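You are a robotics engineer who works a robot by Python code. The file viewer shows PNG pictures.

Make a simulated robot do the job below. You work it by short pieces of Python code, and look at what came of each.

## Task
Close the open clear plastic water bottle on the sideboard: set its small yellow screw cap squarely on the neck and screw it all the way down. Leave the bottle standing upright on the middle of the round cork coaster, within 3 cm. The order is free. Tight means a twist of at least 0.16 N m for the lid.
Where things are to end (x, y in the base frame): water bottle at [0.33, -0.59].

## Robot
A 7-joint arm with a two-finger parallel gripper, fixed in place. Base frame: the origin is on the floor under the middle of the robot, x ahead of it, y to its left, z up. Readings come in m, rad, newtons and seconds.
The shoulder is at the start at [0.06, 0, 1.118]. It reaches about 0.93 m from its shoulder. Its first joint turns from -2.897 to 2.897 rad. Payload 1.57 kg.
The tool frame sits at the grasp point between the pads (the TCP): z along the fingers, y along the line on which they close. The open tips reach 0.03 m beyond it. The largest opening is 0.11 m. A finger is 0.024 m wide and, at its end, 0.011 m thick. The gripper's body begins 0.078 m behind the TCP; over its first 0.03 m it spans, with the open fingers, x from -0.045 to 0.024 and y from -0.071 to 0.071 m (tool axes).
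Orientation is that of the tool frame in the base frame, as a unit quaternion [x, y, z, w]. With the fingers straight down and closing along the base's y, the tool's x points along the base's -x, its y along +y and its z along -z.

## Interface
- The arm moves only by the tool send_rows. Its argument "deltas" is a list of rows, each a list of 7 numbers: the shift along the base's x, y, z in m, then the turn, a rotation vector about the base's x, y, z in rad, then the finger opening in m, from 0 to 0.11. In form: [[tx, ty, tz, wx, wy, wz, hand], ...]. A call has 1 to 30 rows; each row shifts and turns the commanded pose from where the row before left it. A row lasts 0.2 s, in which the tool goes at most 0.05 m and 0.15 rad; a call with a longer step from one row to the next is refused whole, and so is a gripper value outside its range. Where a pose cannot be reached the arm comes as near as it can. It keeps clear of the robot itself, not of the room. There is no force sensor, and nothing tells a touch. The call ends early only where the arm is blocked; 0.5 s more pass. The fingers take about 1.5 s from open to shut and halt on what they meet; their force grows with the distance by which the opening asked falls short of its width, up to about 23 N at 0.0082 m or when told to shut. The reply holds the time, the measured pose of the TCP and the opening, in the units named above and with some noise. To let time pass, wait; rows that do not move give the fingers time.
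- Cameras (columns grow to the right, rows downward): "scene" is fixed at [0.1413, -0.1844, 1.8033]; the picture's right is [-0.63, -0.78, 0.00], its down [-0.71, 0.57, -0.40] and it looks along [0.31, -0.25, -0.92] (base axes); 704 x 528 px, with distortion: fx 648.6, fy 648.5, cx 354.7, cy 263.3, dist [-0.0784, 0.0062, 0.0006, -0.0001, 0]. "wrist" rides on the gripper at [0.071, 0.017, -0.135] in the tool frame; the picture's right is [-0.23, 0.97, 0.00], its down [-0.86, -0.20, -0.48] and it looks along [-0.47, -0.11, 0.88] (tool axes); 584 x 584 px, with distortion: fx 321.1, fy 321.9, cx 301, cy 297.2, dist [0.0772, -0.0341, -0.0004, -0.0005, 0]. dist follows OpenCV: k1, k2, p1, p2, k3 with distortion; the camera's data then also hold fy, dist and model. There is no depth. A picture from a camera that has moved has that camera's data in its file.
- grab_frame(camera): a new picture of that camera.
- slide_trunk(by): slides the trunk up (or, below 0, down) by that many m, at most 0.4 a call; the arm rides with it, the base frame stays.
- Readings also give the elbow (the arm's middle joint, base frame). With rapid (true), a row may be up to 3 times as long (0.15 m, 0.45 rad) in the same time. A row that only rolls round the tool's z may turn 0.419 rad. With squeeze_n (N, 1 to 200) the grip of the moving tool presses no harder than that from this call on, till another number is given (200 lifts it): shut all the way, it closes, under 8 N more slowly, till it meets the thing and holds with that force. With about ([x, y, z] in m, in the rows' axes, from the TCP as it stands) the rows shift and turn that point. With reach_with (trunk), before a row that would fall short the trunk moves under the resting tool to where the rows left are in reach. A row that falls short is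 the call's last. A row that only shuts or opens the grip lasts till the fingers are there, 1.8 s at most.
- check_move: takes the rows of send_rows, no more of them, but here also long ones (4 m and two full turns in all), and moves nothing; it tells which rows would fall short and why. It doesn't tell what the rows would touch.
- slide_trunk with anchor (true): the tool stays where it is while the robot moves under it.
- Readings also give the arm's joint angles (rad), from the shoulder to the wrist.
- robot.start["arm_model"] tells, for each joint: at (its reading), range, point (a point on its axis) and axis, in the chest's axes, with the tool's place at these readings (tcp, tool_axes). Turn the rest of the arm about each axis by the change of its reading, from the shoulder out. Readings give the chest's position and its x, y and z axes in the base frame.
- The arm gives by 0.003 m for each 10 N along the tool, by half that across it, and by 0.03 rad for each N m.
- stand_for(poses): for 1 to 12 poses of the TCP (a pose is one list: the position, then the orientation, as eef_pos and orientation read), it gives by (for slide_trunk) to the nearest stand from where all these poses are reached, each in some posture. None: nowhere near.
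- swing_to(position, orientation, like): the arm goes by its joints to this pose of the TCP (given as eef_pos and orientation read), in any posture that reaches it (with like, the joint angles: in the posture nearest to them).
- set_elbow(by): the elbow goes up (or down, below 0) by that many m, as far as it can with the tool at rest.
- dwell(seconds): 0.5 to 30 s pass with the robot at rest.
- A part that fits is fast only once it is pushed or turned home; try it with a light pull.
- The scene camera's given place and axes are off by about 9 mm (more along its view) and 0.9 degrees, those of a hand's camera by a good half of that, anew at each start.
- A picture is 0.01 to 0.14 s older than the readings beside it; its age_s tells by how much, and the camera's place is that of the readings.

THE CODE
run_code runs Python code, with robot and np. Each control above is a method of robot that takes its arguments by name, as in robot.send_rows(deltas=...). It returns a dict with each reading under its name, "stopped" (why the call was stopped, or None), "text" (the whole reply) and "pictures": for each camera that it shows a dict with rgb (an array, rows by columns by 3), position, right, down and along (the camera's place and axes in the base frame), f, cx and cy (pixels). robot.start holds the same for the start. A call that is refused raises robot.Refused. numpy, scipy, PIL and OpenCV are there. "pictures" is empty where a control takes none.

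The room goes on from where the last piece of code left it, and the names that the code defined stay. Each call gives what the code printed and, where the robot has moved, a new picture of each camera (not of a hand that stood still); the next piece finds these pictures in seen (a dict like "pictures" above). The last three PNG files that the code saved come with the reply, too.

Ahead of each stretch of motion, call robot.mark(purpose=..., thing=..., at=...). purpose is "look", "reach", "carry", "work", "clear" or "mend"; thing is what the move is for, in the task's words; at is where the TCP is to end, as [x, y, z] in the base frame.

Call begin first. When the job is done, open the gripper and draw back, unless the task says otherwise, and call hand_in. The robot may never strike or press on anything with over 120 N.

Request:
begin()

```text
The code runs in /workdir/runs/start0.
time_s: 0.0
eef_pos: [0.3727, -0.1633, 1.2594]
orientation: [0.0, 1.0, 0.001, 0.0]
opening: 0.1099
joint angles: [0.485, -0.192, 0.073, 1.597, -0.009, 1.663, -0.476]
elbow: [0.0494, 0.0058, 1.4322]
trunk travel left (down, up): [-0.525, 0.065]
chest position: [0.0004, -0.0002, 1.1171]
chest axes: [[1.0, -0.0002, 0.0], [0.0002, 1.0, 0.0], [0.0, 0.0, 1.0]]
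at 0 s; pictures: scene, wrist
```

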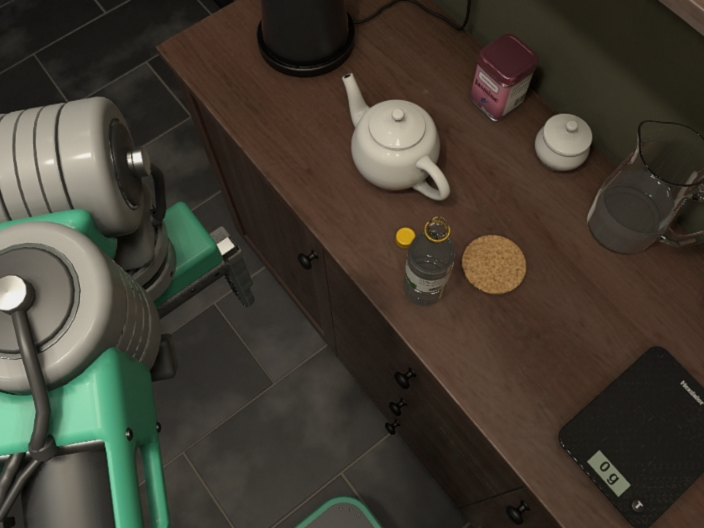

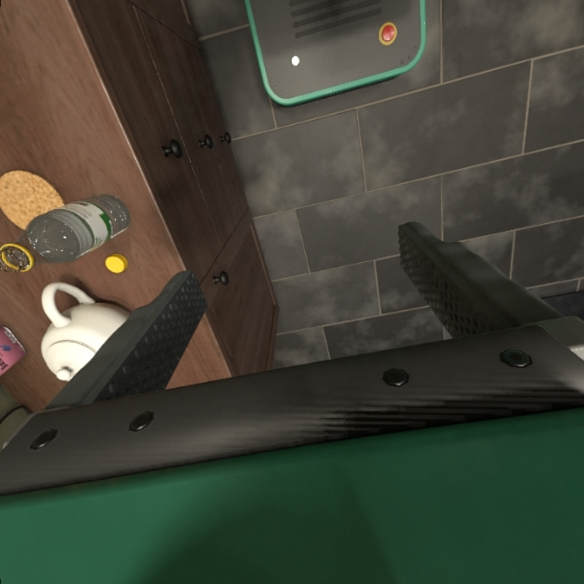

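```python
import cv2, json
from PIL import Image
s=robot.start
for k,v in s.items():
    if k!='pictures': print(k, v)
for c,p in s['pictures'].items():
    print(c,{k:(v if k!='rgb' else v.shape) for k,v in p.items()})
def crop(p,x0,y0,x1,y1,sc,name):
    im=Image.fromarray(p['rgb']).crop((x0,y0,x1,y1)).resize(((x1-x0)*sc,(y1-y0)*sc),Image.BICUBIC); im.save(name)
crop(s['pictures']['scene'],380,195,540,315,6,'a.png')
crop(s['pictures']['wrist'],0,160,150,300,6,'b.png')
```

```text
stopped None
text time_s: 0.0
eef_pos: [0.3727, -0.1633, 1.2594]
orientation: [0.0, 1.0, 0.001, 0.0]
opening: 0.1099
joint angles: [0.485, -0.192, 0.073, 1.597, -0.009, 1.663, -0.476]
elbow: [0.0494, 0.0058, 1.4322]
trunk travel left (down, up): [-0.525, 0.065]
chest position: [0.0004, -0.0002, 1.1171]
chest axes: [[1.0, -0.0002, 0.0], [0.0002, 1.0, 0.0], [0.0, 0.0, 1.0]]
time_s 0.0
eef_pos [0.3727, -0.1633, 1.2594]
orientation [0.0, 1.0, 0.001, 0.0]
opening 0.1099
joint angles [0.485, -0.192, 0.073, 1.597, -0.009, 1.663, -0.476]
elbow [0.0494, 0.0058, 1.4322]
trunk travel left (down, up) [-0.525, 0.065]
chest position [0.0004, -0.0002, 1.1171]
chest axes [[1.0, -0.0002, 0.0], [0.0002, 1.0, 0.0], [0.0, 0.0, 1.0]]
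arm_model {'at': [0.4845, -0.19199, 0.0733, 1.59663, -0.00803, 1.66347, -0.4763], 'range': [[-2.86234, 2.86234], [-1.46608, 2.05949], [-0.45379, 1.65806], [0.03491, 2.56563], [-1.46608, 1.46608], [-2.00713, 2.00713], [-3.00197, 3.00197]], 'point': [[0.06, 0.0, -0.164], [0.06, 0.0, 0.0001], [0.0336, 0.0139, 0.1536], [0.0498, 0.0053, 0.3133], [0.3049, -0.1289, 0.3774], [0.3732, -0.1642, 0.3845], [0.3732, -0.1643, 0.3145]], 'axis': [[0.0, 0.0, -1.0], [0.4658, 0.8849, 0.0], [0.4658, 0.8849, 0.0], [0.4658, 0.8849, 0.0], [0.0819, -0.0431, -0.9957], [0.4587, 0.8886, -0.0007], [-0.0003, -0.0007, -1.0]], 'slides': [False, False, False, False, False, False, False], 'tcp': [0.3732, -0.1644, 0.1415], 'tool_axes': [[-1.0, 0.0003, 0.0003], [0.0003, 1.0, -0.0007], [-0.0003, -0.0007, -1.0]]}
scene {'position': array([ 0.1413, -0.1844,  1.8033]), 'right': array([-0.6269, -0.7791,  0.    ]), 'down': array([-0.7146,  0.575 , -0.3985]), 'along': array([ 0.3105, -0.2498, -0.9172]), 'f': 648.6, 'cx': 354.7, 'cy': 263.3, 'fy': 648.5, 'dist': array([-0.0784,  0.0062,  0.0006, -0.0001,  0.    ]), 'model': 'radial', 'age_s': 0.044, 'rgb': (528, 704, 3)}
wrist {'position': array([ 0.3015, -0.1481,  1.3945]), 'right': array([ 2.278e-01,  9.737e-01, -7.000e-04]), 'down': array([ 0.8546, -0.1996,  0.4794]), 'along': array([ 0.4666, -0.1097, -0.8776]), 'f': 321.1, 'cx': 301.0, 'cy': 297.2, 'fy': 321.9, 'dist': array([ 0.0772, -0.0341, -0.0004, -0.0005,  0.    ]), 'model': 'radial', 'age_s': 0.031, 'rgb': (584, 584, 3)}
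at 0 s; pictures: a.png, b.png
```

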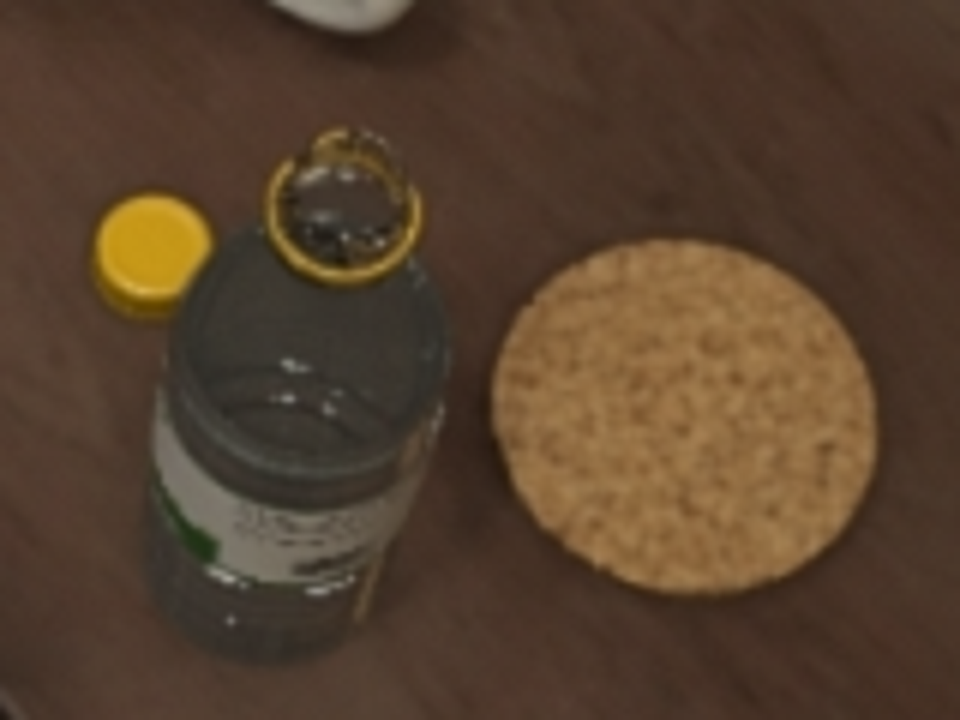

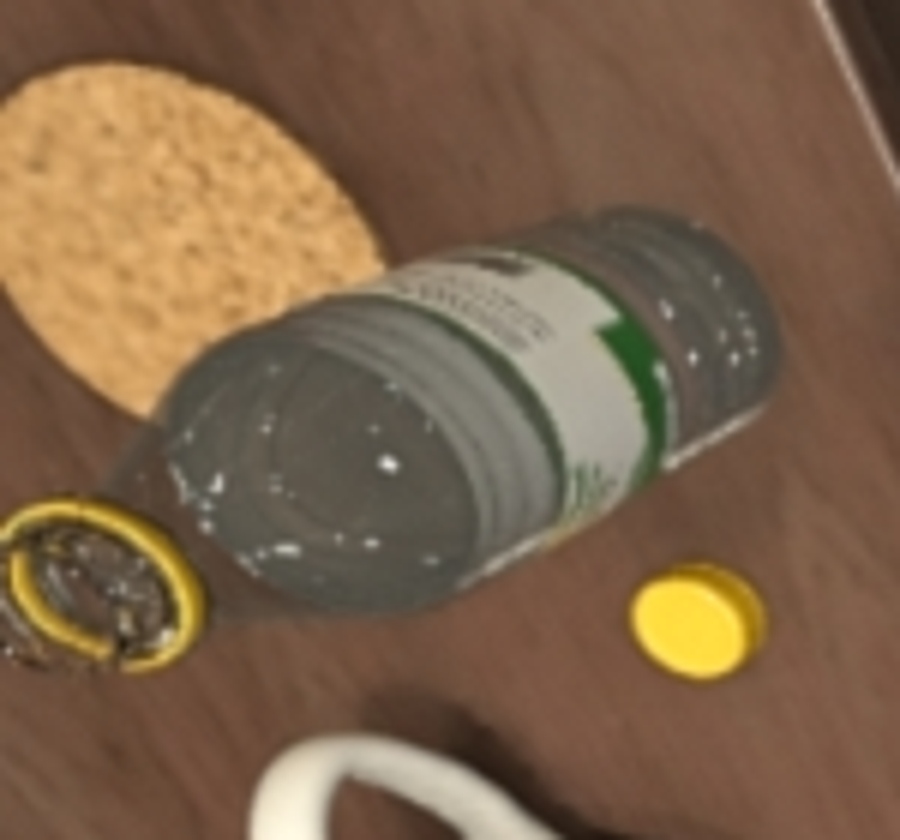

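```python
from scipy.spatial.transform import Rotation as Rot
from scipy.optimize import least_squares
def K(p): return np.array([[p['f'],0,p['cx']],[0,p['fy'],p['cy']],[0,0,1.]])
def Rc(p): return np.stack([p['right'],p['down'],p['along']],1)
def ray(p,uv):
    n=cv2.undistortPointsIter(np.array([[uv]],float),K(p),np.array(p['dist']),None,None,(3,50,1e-9))[0,0]
    d=Rc(p)@np.array([n[0],n[1],1]); return np.array(p['position']),d/np.linalg.norm(d)
def proj(p,X):
    X=np.atleast_2d(X); Y=(X-p['position'])@Rc(p)
    return cv2.projectPoints(Y.reshape(-1,1,3),np.zeros(3),np.zeros(3),K(p),np.array(p['dist']))[0].reshape(-1,2)
def onz(p,uv,z):
    o,d=ray(p,uv); return o+d*(z-o[2])/d[2]
def tri(obs):
    A=np.zeros((3,3));b=np.zeros(3);rs=[ray(p,uv) for p,uv in obs]
    for o,d in rs:
        M=np.eye(3)-np.outer(d,d);A+=M;b+=M@o
    X=np.linalg.solve(A,b)
    return X,[np.linalg.norm(np.cross(X-o,d)) for o,d in rs]
S0=s['pictures']['scene'];W0=s['pictures']['wrist']
def cp(x,y,x0,y0,sc): return (x0+(x+.5)/sc-.5,y0+(y+.5)/sc-.5)
a=lambda x,y:cp(x,y,380,195,6); b=lambda x,y:cp(x,y,0,160,6)
print('cap top',tri([(S0,a(154,246)),(W0,b(689,627))]))
print('ring',tri([(S0,a(344,212)),(W0,b(98,585))]))
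print('coaster',tri([(S0,a(685,415)),(W0,b(185,245))]))
print('teapot knob',tri([(S0,(398,115)),(W0,(65,374))]))
print('knob',tri([(S0,(304,261)),(W0,(221,279))]))
for z in [0.88,0.9,0.92]:
    print(z,onz(S0,a(685,415),z),np.linalg.norm(onz(S0,a(493,415),z)-onz(S0,a(878,415),z)))
    print(' edge',onz(S0,(157,47),z),onz(S0,(548,527),z),onz(S0,(350,275),z))
```

```text
cap top (array([ 0.46106205, -0.55266142,  0.81301197]), [np.float64(0.0016063512055687337), np.float64(0.0016063512055686925)])
ring (array([ 0.37108486, -0.51185647,  1.02528334]), [np.float64(0.002495951486757693), np.float64(0.0024959514867577168)])
coaster (array([ 0.32567988, -0.63152231,  0.81437552]), [np.float64(0.004700410841638044), np.float64(0.0047004108416380625)])
teapot knob (array([ 0.58369787, -0.62699497,  0.96170194]), [np.float64(0.0012343948699986434), np.float64(0.0012343948699985938)])
knob (array([ 0.59167437, -0.42134102,  0.66696351]), [np.float64(0.001034850924157001), np.float64(0.001034850924157088)])
0.88 [ 0.31754143 -0.60411162  0.88      ] 0.10068671039742537
 edge [ 1.02361227 -0.42458672  0.88      ] [-0.00923718 -0.39615758  0.88      ] [ 0.44309415 -0.41790491  0.88      ]
0.9 [ 0.31372379 -0.59502006  0.9       ] 0.0985056920849067
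 edge [ 1.00450013 -0.41938393  0.9       ] [-0.00597633 -0.39157061  0.9       ] [ 0.43655686 -0.41284686  0.9       ]
0.92 [ 0.30990615 -0.58592851  0.92      ] 0.09632467377238794
 edge [ 0.98538798 -0.41418115  0.92      ] [-0.00271548 -0.38698363  0.92      ] [ 0.43001956 -0.40778881  0.92      ]
at 0 s; pictures: none, as the robot has not moved
```

```python
def Rq(q): return Rot.from_quat(q).as_matrix()
def draw(p,pts,box,sc,name,lines=()):
    x0,y0,x1,y1=box
    im=np.array(Image.fromarray(p['rgb']).crop(box).resize(((x1-x0)*sc,(y1-y0)*sc),Image.BICUBIC))
    f=lambda uv:(int(round(((uv[0]-x0+.5)*sc-.5)*16)),int(round(((uv[1]-y0+.5)*sc-.5)*16)))
    for X in pts:
        cv2.circle(im,f(proj(p,X)[0]),40,(255,0,0),-1,cv2.LINE_AA,4)
    for L,c in lines:
        uv=proj(p,L)
        for i in range(len(uv)-1): cv2.line(im,f(uv[i]),f(uv[i+1]),c,1,cv2.LINE_AA,4)
    Image.fromarray(im).save(name)
P0=np.array(s['eef_pos']);R0=Rq(s['orientation'])
T=lambda v:P0+np.array(v)@R0.T
def rect(x0,x1,y0,y1,z): return np.array([[x0,y0,z],[x1,y0,z],[x1,y1,z],[x0,y1,z],[x0,y0,z]])
L=[(T(rect(-.012,.012,-.066,-.055,.03)),(255,0,0)),(T(rect(-.012,.012,.055,.066,.03)),(255,0,0)),(T(rect(-.045,.024,-.071,.071,-.078)),(0,255,255)),(T(rect(-.045,.024,-.071,.071,-.108)),(0,0,255))]
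Sb=dict(S0);Sb['rgb']=(255*(S0['rgb']/255.)**0.6).astype(np.uint8)
draw(Sb,[T([0.071,0.017,-0.135])],(60,160,300,420),4,'a.png',L)
Wb=dict(W0);Wb['rgb']=(255*(W0['rgb']/255.)**0.6).astype(np.uint8)
draw(Wb,[T([0,0,0]),T([0,0,.03])],(0,150,584,500),2,'b.png',L[:2])
Image.fromarray(Sb['rgb']).resize((1408,1056),Image.BICUBIC).save('c.png')
```

```text
at 0 s; pictures: a.png, b.png, c.png
```

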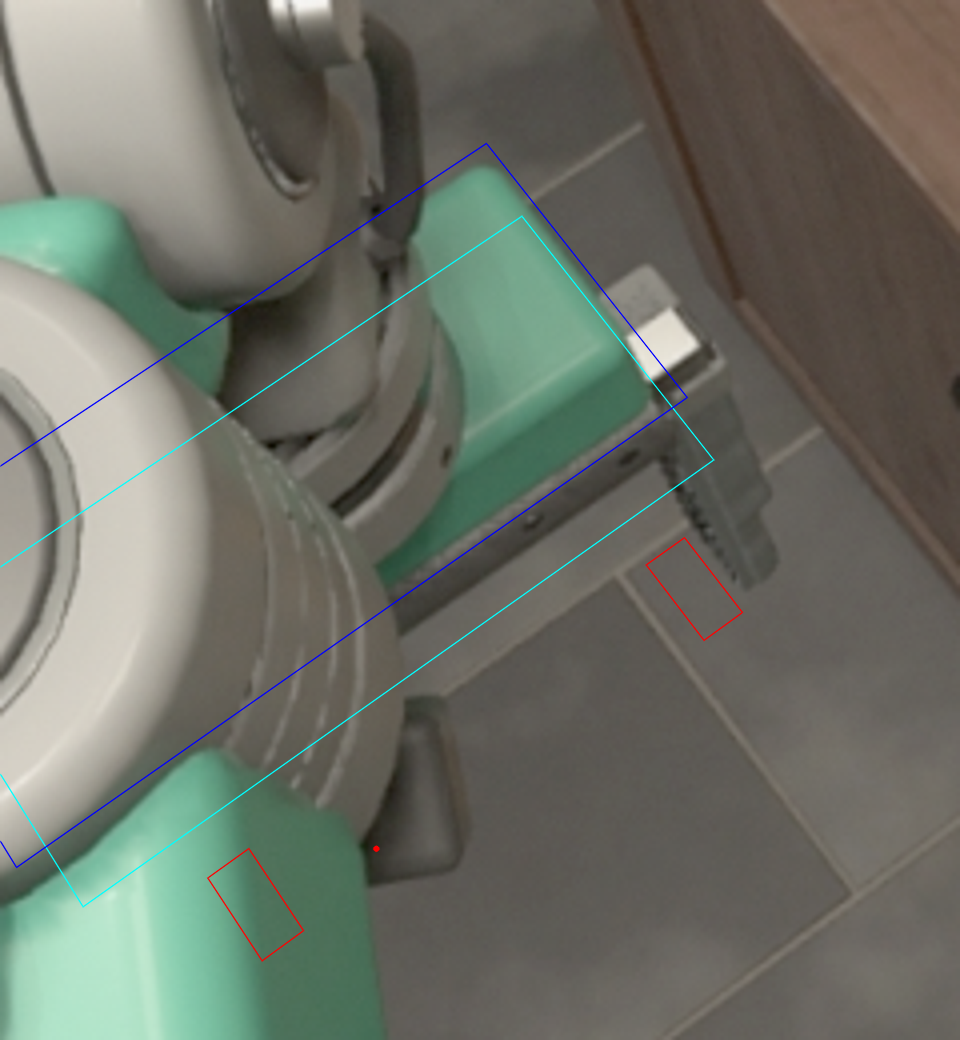

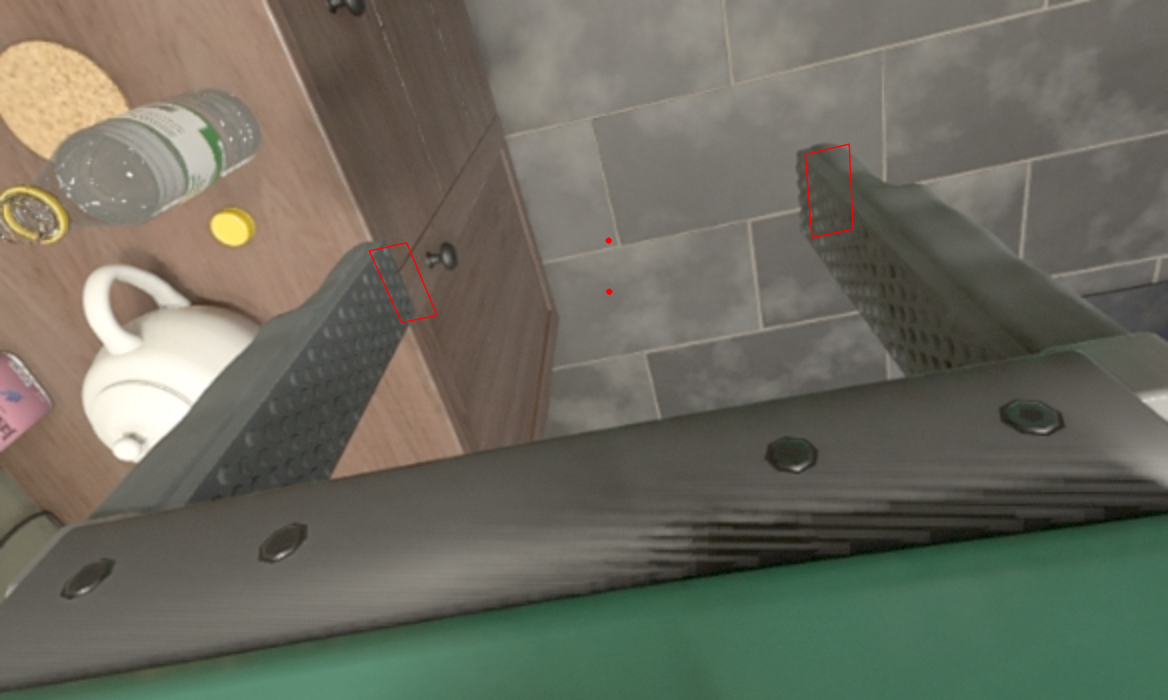

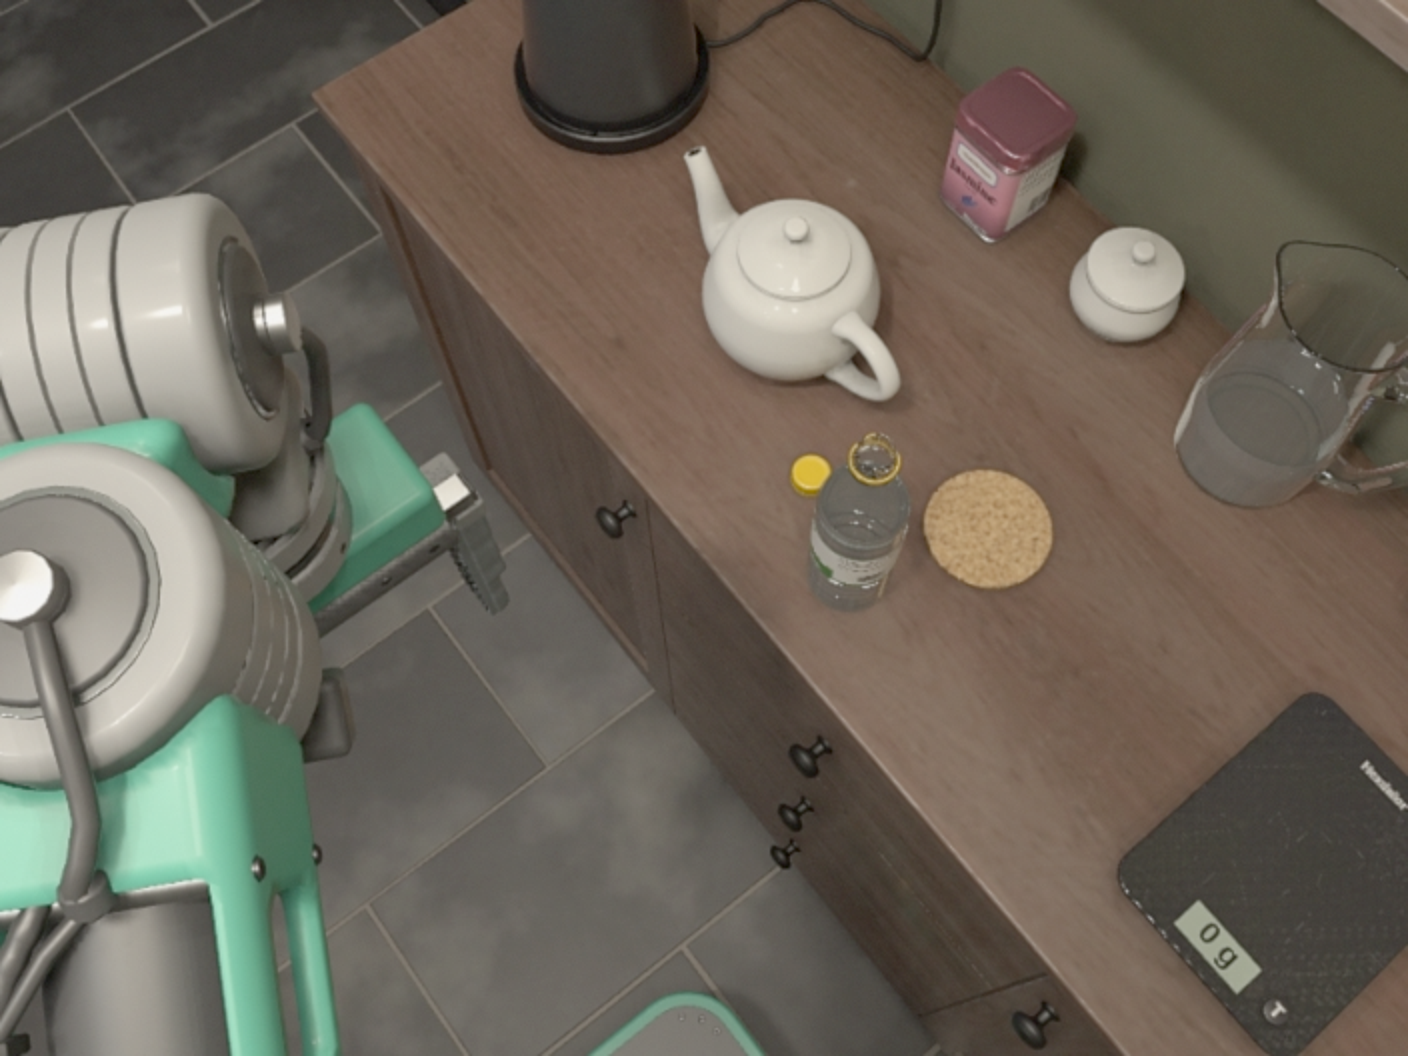

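```python
def gam(p,g=0.6):
    q=dict(p);q['rgb']=(255*(p['rgb']/255.)**g).astype(np.uint8);return q
def gridcrop(p,box,sc,name,step=20):
    x0,y0,x1,y1=box
    im=np.array(Image.fromarray(p['rgb']).crop(box).resize(((x1-x0)*sc,(y1-y0)*sc),Image.BICUBIC))
    for x in range((x0//step+1)*step,x1,step):
        X=int((x-x0+.5)*sc);cv2.line(im,(X,0),(X,8),(255,255,0),1);cv2.putText(im,str(x),(X-12,20),0,.35,(255,255,0),1)
    for y in range((y0//step+1)*step,y1,step):
        Y=int((y-y0+.5)*sc);cv2.line(im,(0,Y),(8,Y),(255,255,0),1);cv2.putText(im,str(y),(10,Y+4),0,.35,(255,255,0),1)
    Image.fromarray(im).save(name)
gridcrop(gam(S0),(150,220,450,528),4,'a.png')
gridcrop(gam(W0),(150,60,470,370),4,'b.png')
for uv in [(274,384),(215,303),(185,452),(342,472)]:
    X=onz(S0,uv,0);print(uv,X,proj(W0,X))
for y in [-0.6,-0.65,-0.7,-0.75,-0.8,-0.85]:
    o,d=ray(S0,(680,17));print(o+d*(y-o[1])/d[1])
print(onz(S0,(600,150),0.85),onz(S0,(440,12),0.85))
```

```text
(274, 384) [ 0.60558927 -0.2664303   0.        ] [[290.44913624 206.7390325 ]]
(215, 303) [ 0.9114102  -0.27255242  0.        ] [[304.95346356 271.28679933]]
(185, 452) [0.60520276 0.03470746 0.        ] [[360.8207645  189.48903406]]
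(342, 472) [ 0.29833891 -0.2670595   0.        ] [[270.32404252 125.13613834]]
[ 0.26706374 -0.6         1.44393945]
[ 0.28219412 -0.65        1.40070551]
[ 0.2973245  -0.7         1.35747156]
[ 0.31245489 -0.75        1.31423762]
[ 0.32758527 -0.8         1.27100367]
[ 0.34271565 -0.85        1.22776973]
[ 0.36282584 -0.91709404  0.85      ] [ 0.77772303 -0.91101208  0.85      ]
at 0 s; pictures: a.png, b.png
```

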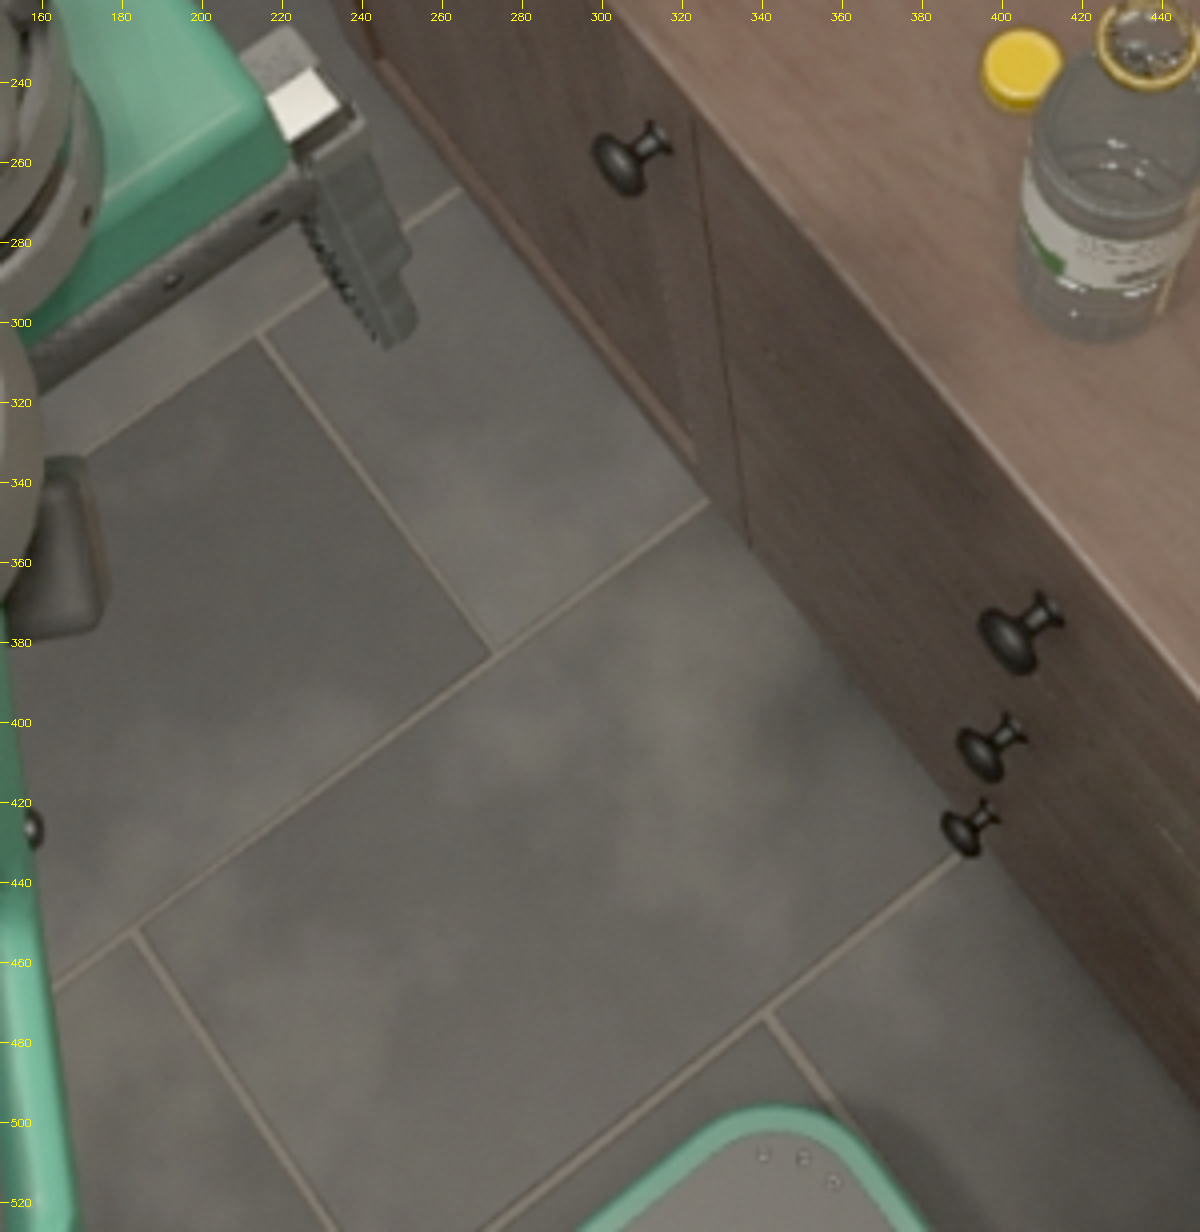

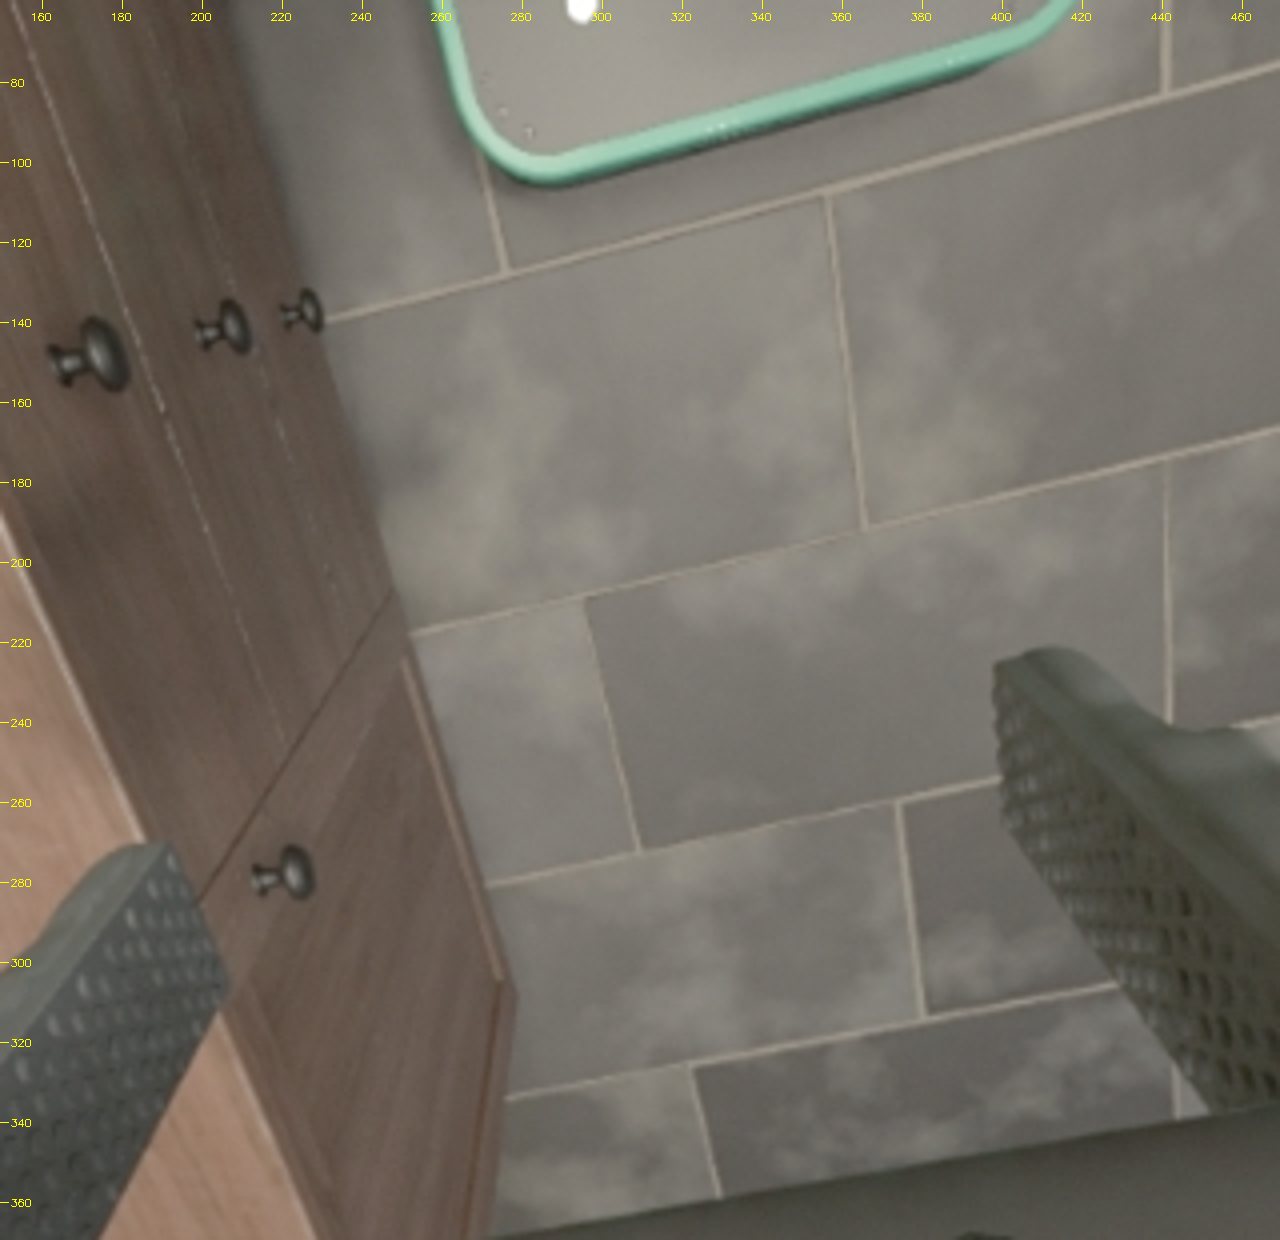

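```python
def corr(p,c):
    # c: 3 shifts (camera axes), 3 rot (camera axes)
    q=dict(p);R=Rc(p);U,_,Vt=np.linalg.svd(R);R=U@Vt
    q['position']=np.array(p['position'])+R@c[:3];R=R@Rot.from_rotvec(c[3:6]).as_matrix()
    q['right'],q['down'],q['along']=R.T;return q
a2=lambda x,y:cp(x,y,150,220,4); b2=lambda x,y:cp(x,y,150,60,4)
V={'S0':(S0,'s'),'W0':(W0,'w')}
OBS={
 'f1':[('S0',a2(496,656)),('W0',b2(585,598))],
 'f2':[('S0',a2(258,333)),('W0',b2(639,851))],
 'f3':[('S0',a2(134,931)),('W0',b2(866,527))],
 'f4':[('S0',a2(765,1013)),('W0',b2(507,273))],
 'k0':[('S0',a2(619,165)),('W0',b2(297,872))],
 'k1':[('S0',a2(1007,641)),('W0',b2(105,354))],
 'k2':[('S0',a2(980,754)),('W0',b2(235,326))],
 'k3':[('S0',a2(961,835)),('W0',b2(311,310))],
 's1':[('S0',a2(764,1155)),('W0',b2(529,131))],
 's2':[('S0',a2(803,1158)),('W0',b2(503,112))],
 'c1':[('S0',a2(379,60)),('W0',b2(501,981))],
 'c2':[('S0',a2(694,461)),('W0',b2(404,660))],
 'cap':[('S0',a(154,246)),('W0',b(689,627))],
 'ring':[('S0',a(344,212)),('W0',b(98,585))],
 'tk':[('S0',(397.8,114.5)),('W0',(64,374))],
 'scr1':[('S0',a2(268,217)),('W0',(43.5,439))],
 'scr2':[('S0',a2(172,281)),('W0',(141,421))],
 'tip':[('S0',a2(386,349)),('W0',b2(168,843))],
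}
PRI={'f1':(2,0,.001),'f2':(2,0,.001),'f3':(2,0,.001),'f4':(2,0,.001)}
def BA(OBS,PRI,extra=None,verbose=True):
    names=list(OBS)
    X0=[tri([(V[v][0],uv) for v,uv in OBS[n]])[0] for n in names]
    def res(x):
        C={v:corr(p,x[:6] if t=='s' else x[6:12]) for v,(p,t) in V.items()}
        r=list(x[:3]/[.006,.006,.009])+list(x[3:6]/.011)+list(x[6:9]/[.003,.003,.005])+list(x[9:12]/.006)
        P=dict(zip(names,x[12:].reshape(-1,3)))
        for n in names:
            for v,uv in OBS[n]: r+=list((proj(C[v],P[n])[0]-uv)/.5)
            if n in PRI: i,val,sg=PRI[n];r.append((P[n][i]-val)/sg)
        if extra: r+=list(extra(C,P))
        return np.array(r)
    o=least_squares(res,np.r_[np.zeros(12),np.ravel(X0)],loss='soft_l1',f_scale=2,x_scale=0.01)
    x=o.x;cov=np.linalg.inv(o.jac.T@o.jac);sd=np.sqrt(np.diag(cov))
    P=dict(zip(names,x[12:].reshape(-1,3)));C={v:corr(p,x[:6] if t=='s' else x[6:12]) for v,(p,t) in V.items()}
    if verbose:
        print('cs',x[:6].round(4),sd[:6].round(4));print('cw',x[6:12].round(4),sd[6:12].round(4))
        for i,n in enumerate(names): print(n,P[n].round(4),sd[12+3*i:15+3*i].round(4),[np.linalg.norm(proj(C[v],P[n])[0]-uv).round(1) for v,uv in OBS[n]])
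    return x[:6],x[6:12],P,C
def ex(C,P):
    r=list((P['tip']-T([.012,-.055,.03]))/[.003,.0015,.003])
    X=onz(C['S0'],a(685,415),P['cap'][2]-0.008)
    r+=list((X[:2]-[.33,-.59])/.005)
    return r
np.set_printoptions(suppress=True,linewidth=150,legacy='1.25')
cs,cw,P,C=BA(OBS,PRI,ex)
print(onz(C['S0'],a(685,415),P['cap'][2]-0.008))
```

```text
cs [-0.0021  0.012   0.0117  0.0008 -0.0151 -0.0005] [0.0034 0.0034 0.0058 0.0049 0.0047 0.0053]
cw [ 0.0043  0.0016 -0.0005  0.0033  0.0037 -0.0008] [0.0019 0.0021 0.0032 0.0049 0.0048 0.005 ]
f1 [ 0.6178 -0.2383 -0.    ] [0.007  0.0066 0.001 ] [0.3, 0.5]
f2 [ 0.9219 -0.2419  0.    ] [0.0079 0.0071 0.001 ] [0.2, 0.4]
f3 [0.6163 0.065  0.    ] [0.0073 0.007  0.001 ] [0.0, 0.1]
f4 [ 0.3105 -0.238  -0.    ] [0.0066 0.0065 0.001 ] [0.1, 0.1]
k0 [ 0.5756 -0.391   0.7089] [0.0058 0.0042 0.0118] [0.2, 0.2]
k1 [ 0.2984 -0.3886  0.703 ] [0.0035 0.0035 0.0083] [0.1, 0.1]
k2 [ 0.299  -0.3883  0.4526] [0.0046 0.0046 0.0127] [0.1, 0.1]
k3 [ 0.2997 -0.3885  0.1973] [0.0057 0.0059 0.0184] [0.2, 0.2]
s1 [ 0.2257 -0.1816  0.2468] [0.0055 0.0053 0.0167] [0.0, 0.0]
s2 [ 0.2107 -0.1976  0.2495] [0.0055 0.0053 0.0162] [0.1, 0.1]
c1 [ 0.9814 -0.4191  0.1359] [0.023  0.0094 0.0426] [0.1, 0.1]
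c2 [ 0.6045 -0.414   0.1408] [0.0102 0.0076 0.0312] [0.3, 0.4]
cap [ 0.4481 -0.5118  0.862 ] [0.0034 0.0035 0.0063] [0.3, 0.3]
ring [ 0.3662 -0.4807  1.0502] [0.0027 0.0031 0.0044] [0.1, 0.1]
tk [ 0.5646 -0.5857  0.994 ] [0.0041 0.0044 0.0056] [0.2, 0.3]
scr1 [ 0.348  -0.2082  1.3495] [0.0021 0.0016 0.0027] [0.2, 0.0]
scr2 [ 0.3484 -0.1875  1.3493] [0.0022 0.0017 0.0027] [0.2, 0.1]
tip [ 0.3607 -0.2193  1.2305] [0.0021 0.0015 0.0026] [0.1, 0.1]
[ 0.32660898 -0.59149992  0.85400507]
at 0 s; pictures: none, as the robot has not moved
```

```python
RD=np.diag([-1.,1,-1])
def Ry(psi): return Rot.from_rotvec([0,0,psi]).as_matrix()@RD
def pose(p,psi): return list(map(float,p))+list(map(float,Rot.from_matrix(Ry(psi)).as_quat()))
poses=[pose([.366,-.481,1.15],1.8),pose([.366,-.481,1.07],1.8),pose([.33,-.59,1.09],1.8),pose([.33,-.59,1.125],1.8),pose([.448,-.512,.883],1.8),pose([.448,-.512,1.12],1.8),pose([.33,-.59,1.08],-3.9)]
print(robot.stand_for(poses=poses)['text'])
rows=[[-.007,-.318,-.11,0,0,1.8,.06],[0,0,-.08,0,0,0,.06],[-.036,-.109,.02,0,0,0,.06],[0,0,.035,0,0,0,.06],[.118,.078,0,0,0,0,.06],[0,0,-.24,0,0,0,.06],[0,0,.24,0,0,0,.06],[-.118,-.078,0,0,0,0,.06],[0,0,-.035,0,0,0,.06],[0,0,0,0,0,-2.8,.06],[0,0,0,0,0,-2.9,.06]]
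print(robot.check_move(deltas=rows)['text'])
Sc=C['S0']
print('wall',onz(Sc,(600,150),0.85),onz(Sc,(440,12),0.85))
for y in [-0.65,-0.7,-0.75]:
    for uv in [(660,1),(703,35)]:
        o,d=ray(Sc,uv);print(o+d*(y-o[1])/d[1])
print('handle',tri([(Sc,(446,187)),(C['W0'],(47,296))]))
```

```text
by: None
would fall short: row 4, 8 (row 4: the arm is stretched; short by 0.024 m and 0.0 rad; another posture of the arm reaches the last pose; with reach_with the robot looks for a place from which the rows are in reach)
wall [ 0.36749489 -0.884699    0.85      ] [ 0.77589271 -0.87895358  0.85      ]
[ 0.31139864 -0.65        1.37293898]
[ 0.26322541 -0.65        1.37235676]
[ 0.32983529 -0.7         1.32891918]
[ 0.27655017 -0.7         1.32827518]
[ 0.34827193 -0.75        1.28489939]
[ 0.28987494 -0.75        1.28419361]
handle (array([ 0.45198463, -0.58838168,  0.93296452]), [0.0032398898267641846, 0.003239889826764053])
at 0 s; pictures: scene, wrist
```

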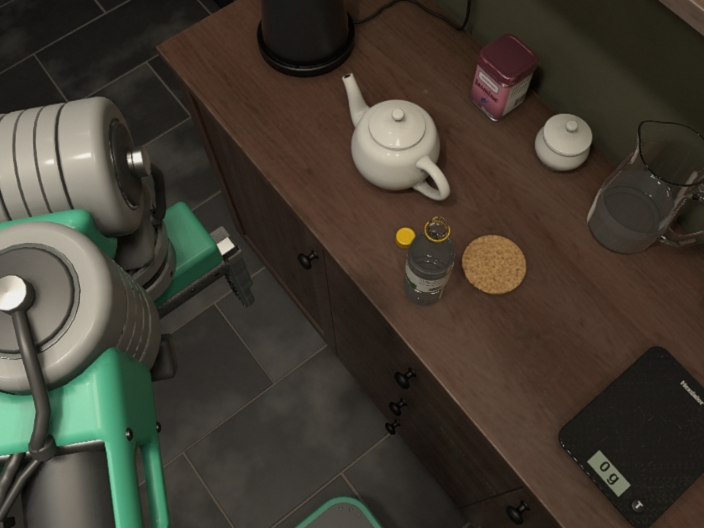

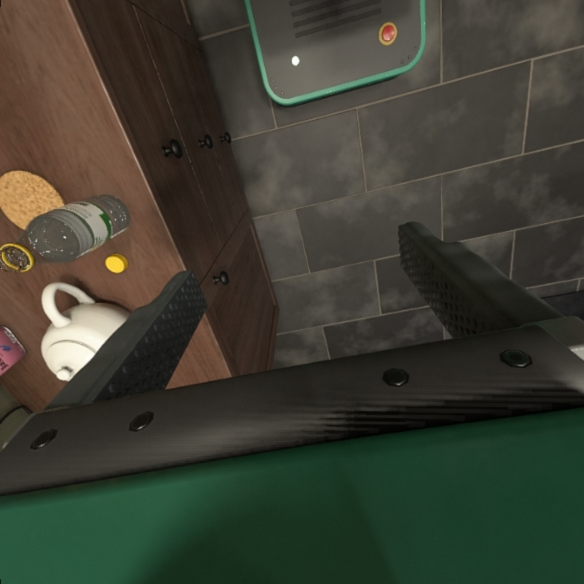

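```python
AM=s['arm_model'];q0=np.array(AM['at']);PT=np.array(AM['point']);AX=np.array(AM['axis']);RG=np.array(AM['range'])
def FK(q):
    R=np.eye(3);t=np.zeros(3);pts=[]
    for i in range(7):
        pts.append(R@PT[i]+t)
        Ri=Rot.from_rotvec(AX[i]/np.linalg.norm(AX[i])*(q[i]-q0[i])).as_matrix()
        t=t+R@(PT[i]-Ri@PT[i]);R=R@Ri
    return R@np.array(AM['tcp'])+t,R@np.array(AM['tool_axes']).T,np.array(pts)
def IK(p,R,cz,qi):
    def r(q):
        pp,RR,_=FK(q);return np.r_[pp+[0,0,cz]-p,0.3*Rot.from_matrix(RR@R.T).as_rotvec(),1e-4*(q-qi)]
    o=least_squares(r,np.clip(qi,RG[:,0]+1e-3,RG[:,1]-1e-3),bounds=(RG[:,0],RG[:,1]));return o.x,np.linalg.norm(o.fun[:6])
for cz in [1.117,1.182]:
    for z in [1.07,1.09,1.11,1.125,1.14,1.16]:
        q,e=IK(np.array([.33,-.59,z]),Ry(1.8),cz,np.array([1.1,.5,.2,.6,0,1.8,-2.9]));print(cz,z,q.round(2),round(e,4))
for z in [1.07,1.09,1.10,1.11,1.125,1.14]:
    print(z,robot.stand_for(poses=[pose([.33,-.59,z],1.8)])['text'],robot.stand_for(poses=[pose([.33,-.59,z],0)])['text'])
print(robot.stand_for(poses=[pose([.448,-.512,.883],1.8)])['text'])
print(robot.stand_for(poses=[pose([.33,-.59,1.08],-3.9)])['text'])
for z in [1.09,1.10,1.11]:
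    print(z,robot.check_move(deltas=[[-.043,-.427,z-1.2594,0,0,1.8,.06]])['text'])
```

```text
1.117 1.07 [ 1.14  0.95  0.11  0.45  0.    1.64 -2.94] 0.0
1.117 1.09 [ 1.14  1.03  0.    0.41  0.    1.7  -2.94] 0.0
1.117 1.11 [ 1.14  1.22 -0.23  0.33  0.    1.82 -2.94] 0.001
1.117 1.125 [ 1.14  1.2  -0.23  0.33  0.    1.83 -2.94] 0.0052
1.117 1.14 [ 1.14  1.18 -0.23  0.33 -0.    1.84 -2.94] 0.0097
1.117 1.16 [ 1.14  1.15 -0.23  0.33 -0.    1.86 -2.94] 0.016
1.182 1.07 [ 1.14  0.89  0.18  0.62 -0.    1.45 -2.94] 0.0
1.182 1.09 [ 1.14  0.89  0.18  0.57 -0.    1.5  -2.94] 0.0
1.182 1.11 [ 1.14  0.92  0.12  0.56 -0.    1.55 -2.94] 0.0
1.182 1.125 [ 1.14  0.94  0.11  0.5   0.    1.6  -2.94] 0.0
1.182 1.14 [ 1.14  0.96  0.09  0.43  0.    1.65 -2.94] 0.0
1.182 1.16 [ 1.14  1.06 -0.04  0.4   0.    1.73 -2.94] 0.0
1.07 by: None by: None
1.09 by: None by: None
1.1 by: None by: None
1.11 by: None by: None
1.125 by: None by: None
1.14 by: None by: None
by: 0.0
by: None
1.09 every row is in reach
1.1 every row is in reach
1.11 every row is in reach
at 0 s; pictures: scene, wrist
```

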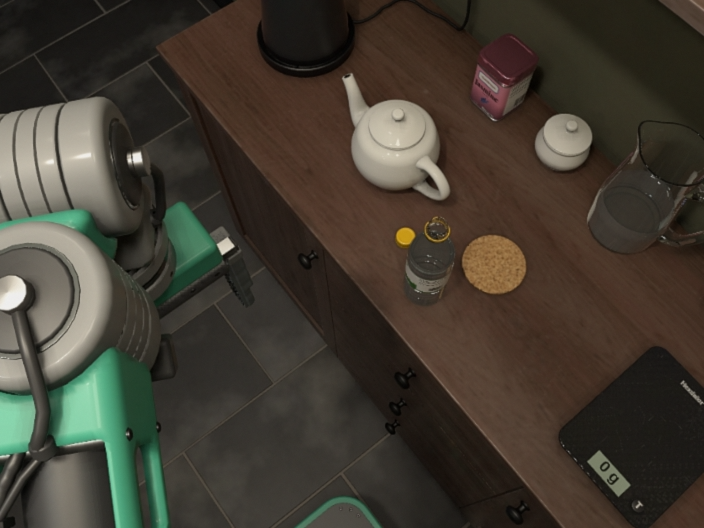

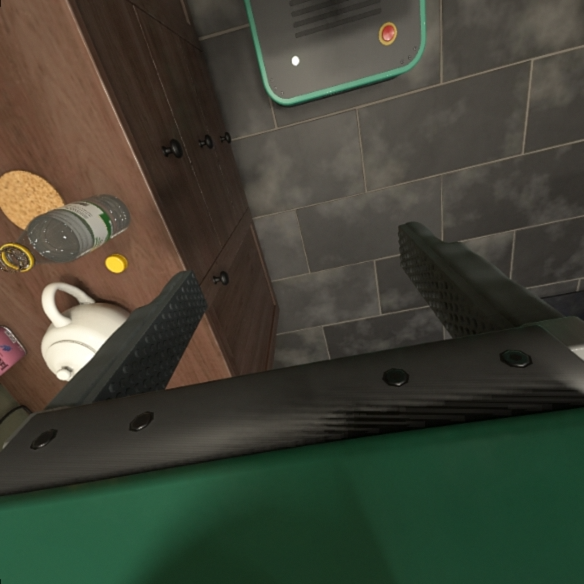

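```python
cmd={'p':np.array([0.3732,-0.1644,1.2594]),'psi':0.0,'g':0.11}
LOG=[]
def state(r):
    R=Rq(r['orientation']);e=Rot.from_matrix(R@Ry(cmd['psi']).T).as_rotvec()
    print('t',r['time_s'],'pos',r['eef_pos'],'err mm',((np.array(r['eef_pos'])-cmd['p'])*1e3).round(1),'roterr',e.round(4),'open',r['opening'],'q',r['joint angles'],'chest',r['chest position'][2],'stopped',r['stopped'])
def mkrows(way,vmax=0.04,wmax=0.14,g=None,n=None,smooth=True):
    # way: list of (x,y,z,psi) through which a smooth path runs from the commanded pose
    from scipy.interpolate import PchipInterpolator
    W=np.array([[*cmd['p'],cmd['psi']]]+[list(w) for w in way],float)
    d=np.maximum(np.linalg.norm(np.diff(W[:,:3],axis=0),axis=1)/vmax,abs(np.diff(W[:,3]))/wmax);u=np.r_[0,np.cumsum(d)]
    f=PchipInterpolator(u,W)
    n=n or max(2,int(np.ceil(u[-1]))+2)
    while True:
        w=np.ones(n)
        if smooth and n>=4: w[0]=w[-1]=.35;w[1]=w[-2]=.75
        Q=f(np.r_[0,np.cumsum(w)]/w.sum()*u[-1]);D=np.diff(Q,axis=0)
        if np.linalg.norm(D[:,:3],axis=1).max()<.0495 and abs(D[:,3]).max()<.1495: break
        n+=1
    g=cmd['g'] if g is None else g
    return [[*map(float,x[:3]),0,0,float(x[3]),float(g)] for x in D]
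def send(rows,**k):
    r=robot.send_rows(deltas=rows,**k);A=np.array(rows)
    cmd['p']=cmd['p']+A[:,:3].sum(0);cmd['psi']+=A[:,5].sum();cmd['g']=rows[-1][6]
    state(r);LOG.append(r);return r
def snap(tag):
    out={}
    for c,t in (('scene','S'),('wrist','W')):
        r=robot.grab_frame(camera=c);p=r['pictures'][c];p['r']={k:v for k,v in r.items() if k not in('pictures',)};out[c]=p;V[t+tag]=(p,t.lower())
    return out
robot.mark(purpose='reach',thing='water bottle',at=[0.366,-0.481,1.07])
r=robot.slide_trunk(by=0.06,anchor=True);state(r)
cmd['p']=np.array(r['eef_pos'])
rows=mkrows([(0.368,-0.40,1.185,1.25)],g=0.075);print(len(rows))
r=send(rows)
o=snap('1');print(o['wrist']['r'])
```

```text
t 3.0 pos [0.3728, -0.1632, 1.2592] err mm [-0.4  1.2 -0.2] roterr [0.002 0.    0.   ] open 0.1099 q [0.489, -0.223, 0.103, 1.691, -0.028, 1.571, -0.461] chest 1.1525 stopped None
11
t 5.8 pos [0.3685, -0.401, 1.1861] err mm [ 0.5 -1.   1.1] roterr [ 0.0056 -0.0009 -0.0002] open 0.0748 q [0.922, 0.244, 0.183, 1.26, -0.024, 1.457, -2.147] chest 1.1571 stopped None
{'stopped': None, 'text': 'taken', 'taken': ''}
at 6 s; pictures: scene, wrist
```

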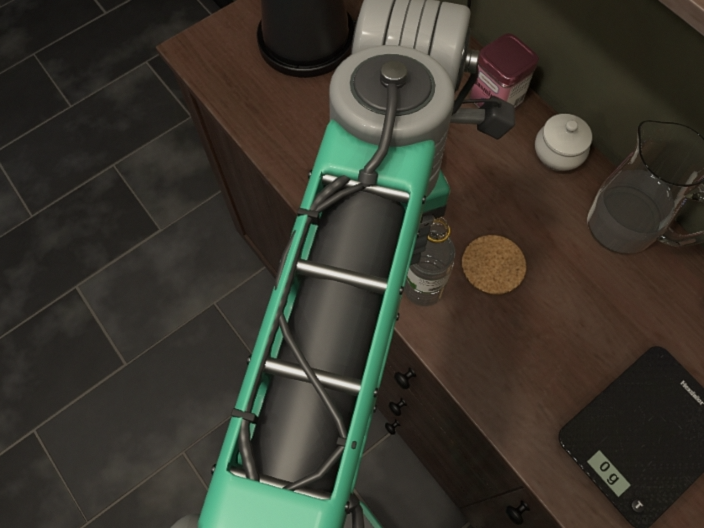

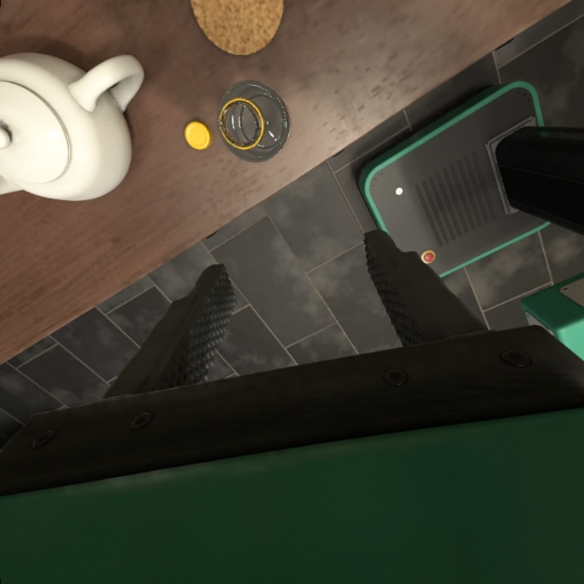

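```python
print(LOG[-1]['text'])
W1=V['W1'][0];print({k:v for k,v in W1.items() if k!='rgb'})
print({k:v for k,v in LOG[-1]['pictures']['wrist'].items() if k!='rgb'})
W1c=corr(W1,cw)
for n in P: print(n,proj(W1c,P[n]).round(1))
gridcrop(gam(W1,.8),(170,70,300,180),8,'a.png',10)
gridcrop(gam(W1,.5),(180,90,480,370),4,'b.png')
```

```text
time_s: 5.8
eef_pos: [0.3685, -0.401, 1.1861]
orientation: [-0.585, 0.811, 0.002, 0.002]
opening: 0.0748
joint angles: [0.922, 0.244, 0.183, 1.26, -0.024, 1.457, -2.147]
elbow: [0.1428, -0.1102, 1.4368]
joints allow a turn about the tool's z of: [5.061, -0.873]
trunk travel left (down, up): [-0.56, 0.03]
chest position: [0.0008, 0.0009, 1.1571]
chest axes: [[1.0, 0.0, -0.0001], [0.0, 1.0, -0.0001], [0.0001, 0.0001, 1.0]]
{'position': array([ 0.332 , -0.4658,  1.3208]), 'right': array([-0.8512,  0.5249,  0.0035]), 'down': array([0.461 , 0.7443, 0.4832]), 'along': array([ 0.251 ,  0.413 , -0.8755]), 'f': 321.1, 'cx': 301.0, 'cy': 297.2, 'fy': 321.9, 'dist': array([ 0.0772, -0.0341, -0.0004, -0.0005,  0.    ]), 'model': 'radial', 'age_s': 0.029, 'r': {'stopped': None, 'text': 'taken', 'taken': ''}}
Traceback (most recent call last):
  File "code9", line 4, in <module>
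    print({k:v for k,v in LOG[-1]['pictures']['wrist'].items() if k!='rgb'})
                          ~~~~~~~~~~~~~~~~~~~^^^^^^^^^
KeyError: 'wrist'
at 6 s; pictures: none, as the robot has not moved
```

```python
W1c=corr(W1,cw)
for n in P: print(n,proj(W1c,P[n]).round(1))
gridcrop(gam(W1,.8),(170,70,300,180),8,'a.png',10)
gridcrop(gam(W1,.5),(180,90,480,370),4,'b.png')
```

```text
f1 [[267.4 215.3]]
f2 [[208.6 251.4]]
f3 [[306. 273.]]
f4 [[333.4 172.9]]
k0 [[209.8 231.3]]
k1 [[336.  149.2]]
k2 [[325.4 140.6]]
k3 [[319.2 135.5]]
s1 [[372.7 185.4]]
s2 [[375.1 178.3]]
c1 [[156.  233.7]]
c2 [[238.2 180. ]]
cap [[197.2 135.3]]
ring [[242.3 123.4]]
tk [[ -3.2 136.6]]
scr1 [[  48.5 -160. ]]
scr2 [[124.8 -16.6]]
tip [[477.5 567.8]]
at 6 s; pictures: a.png, b.png
```

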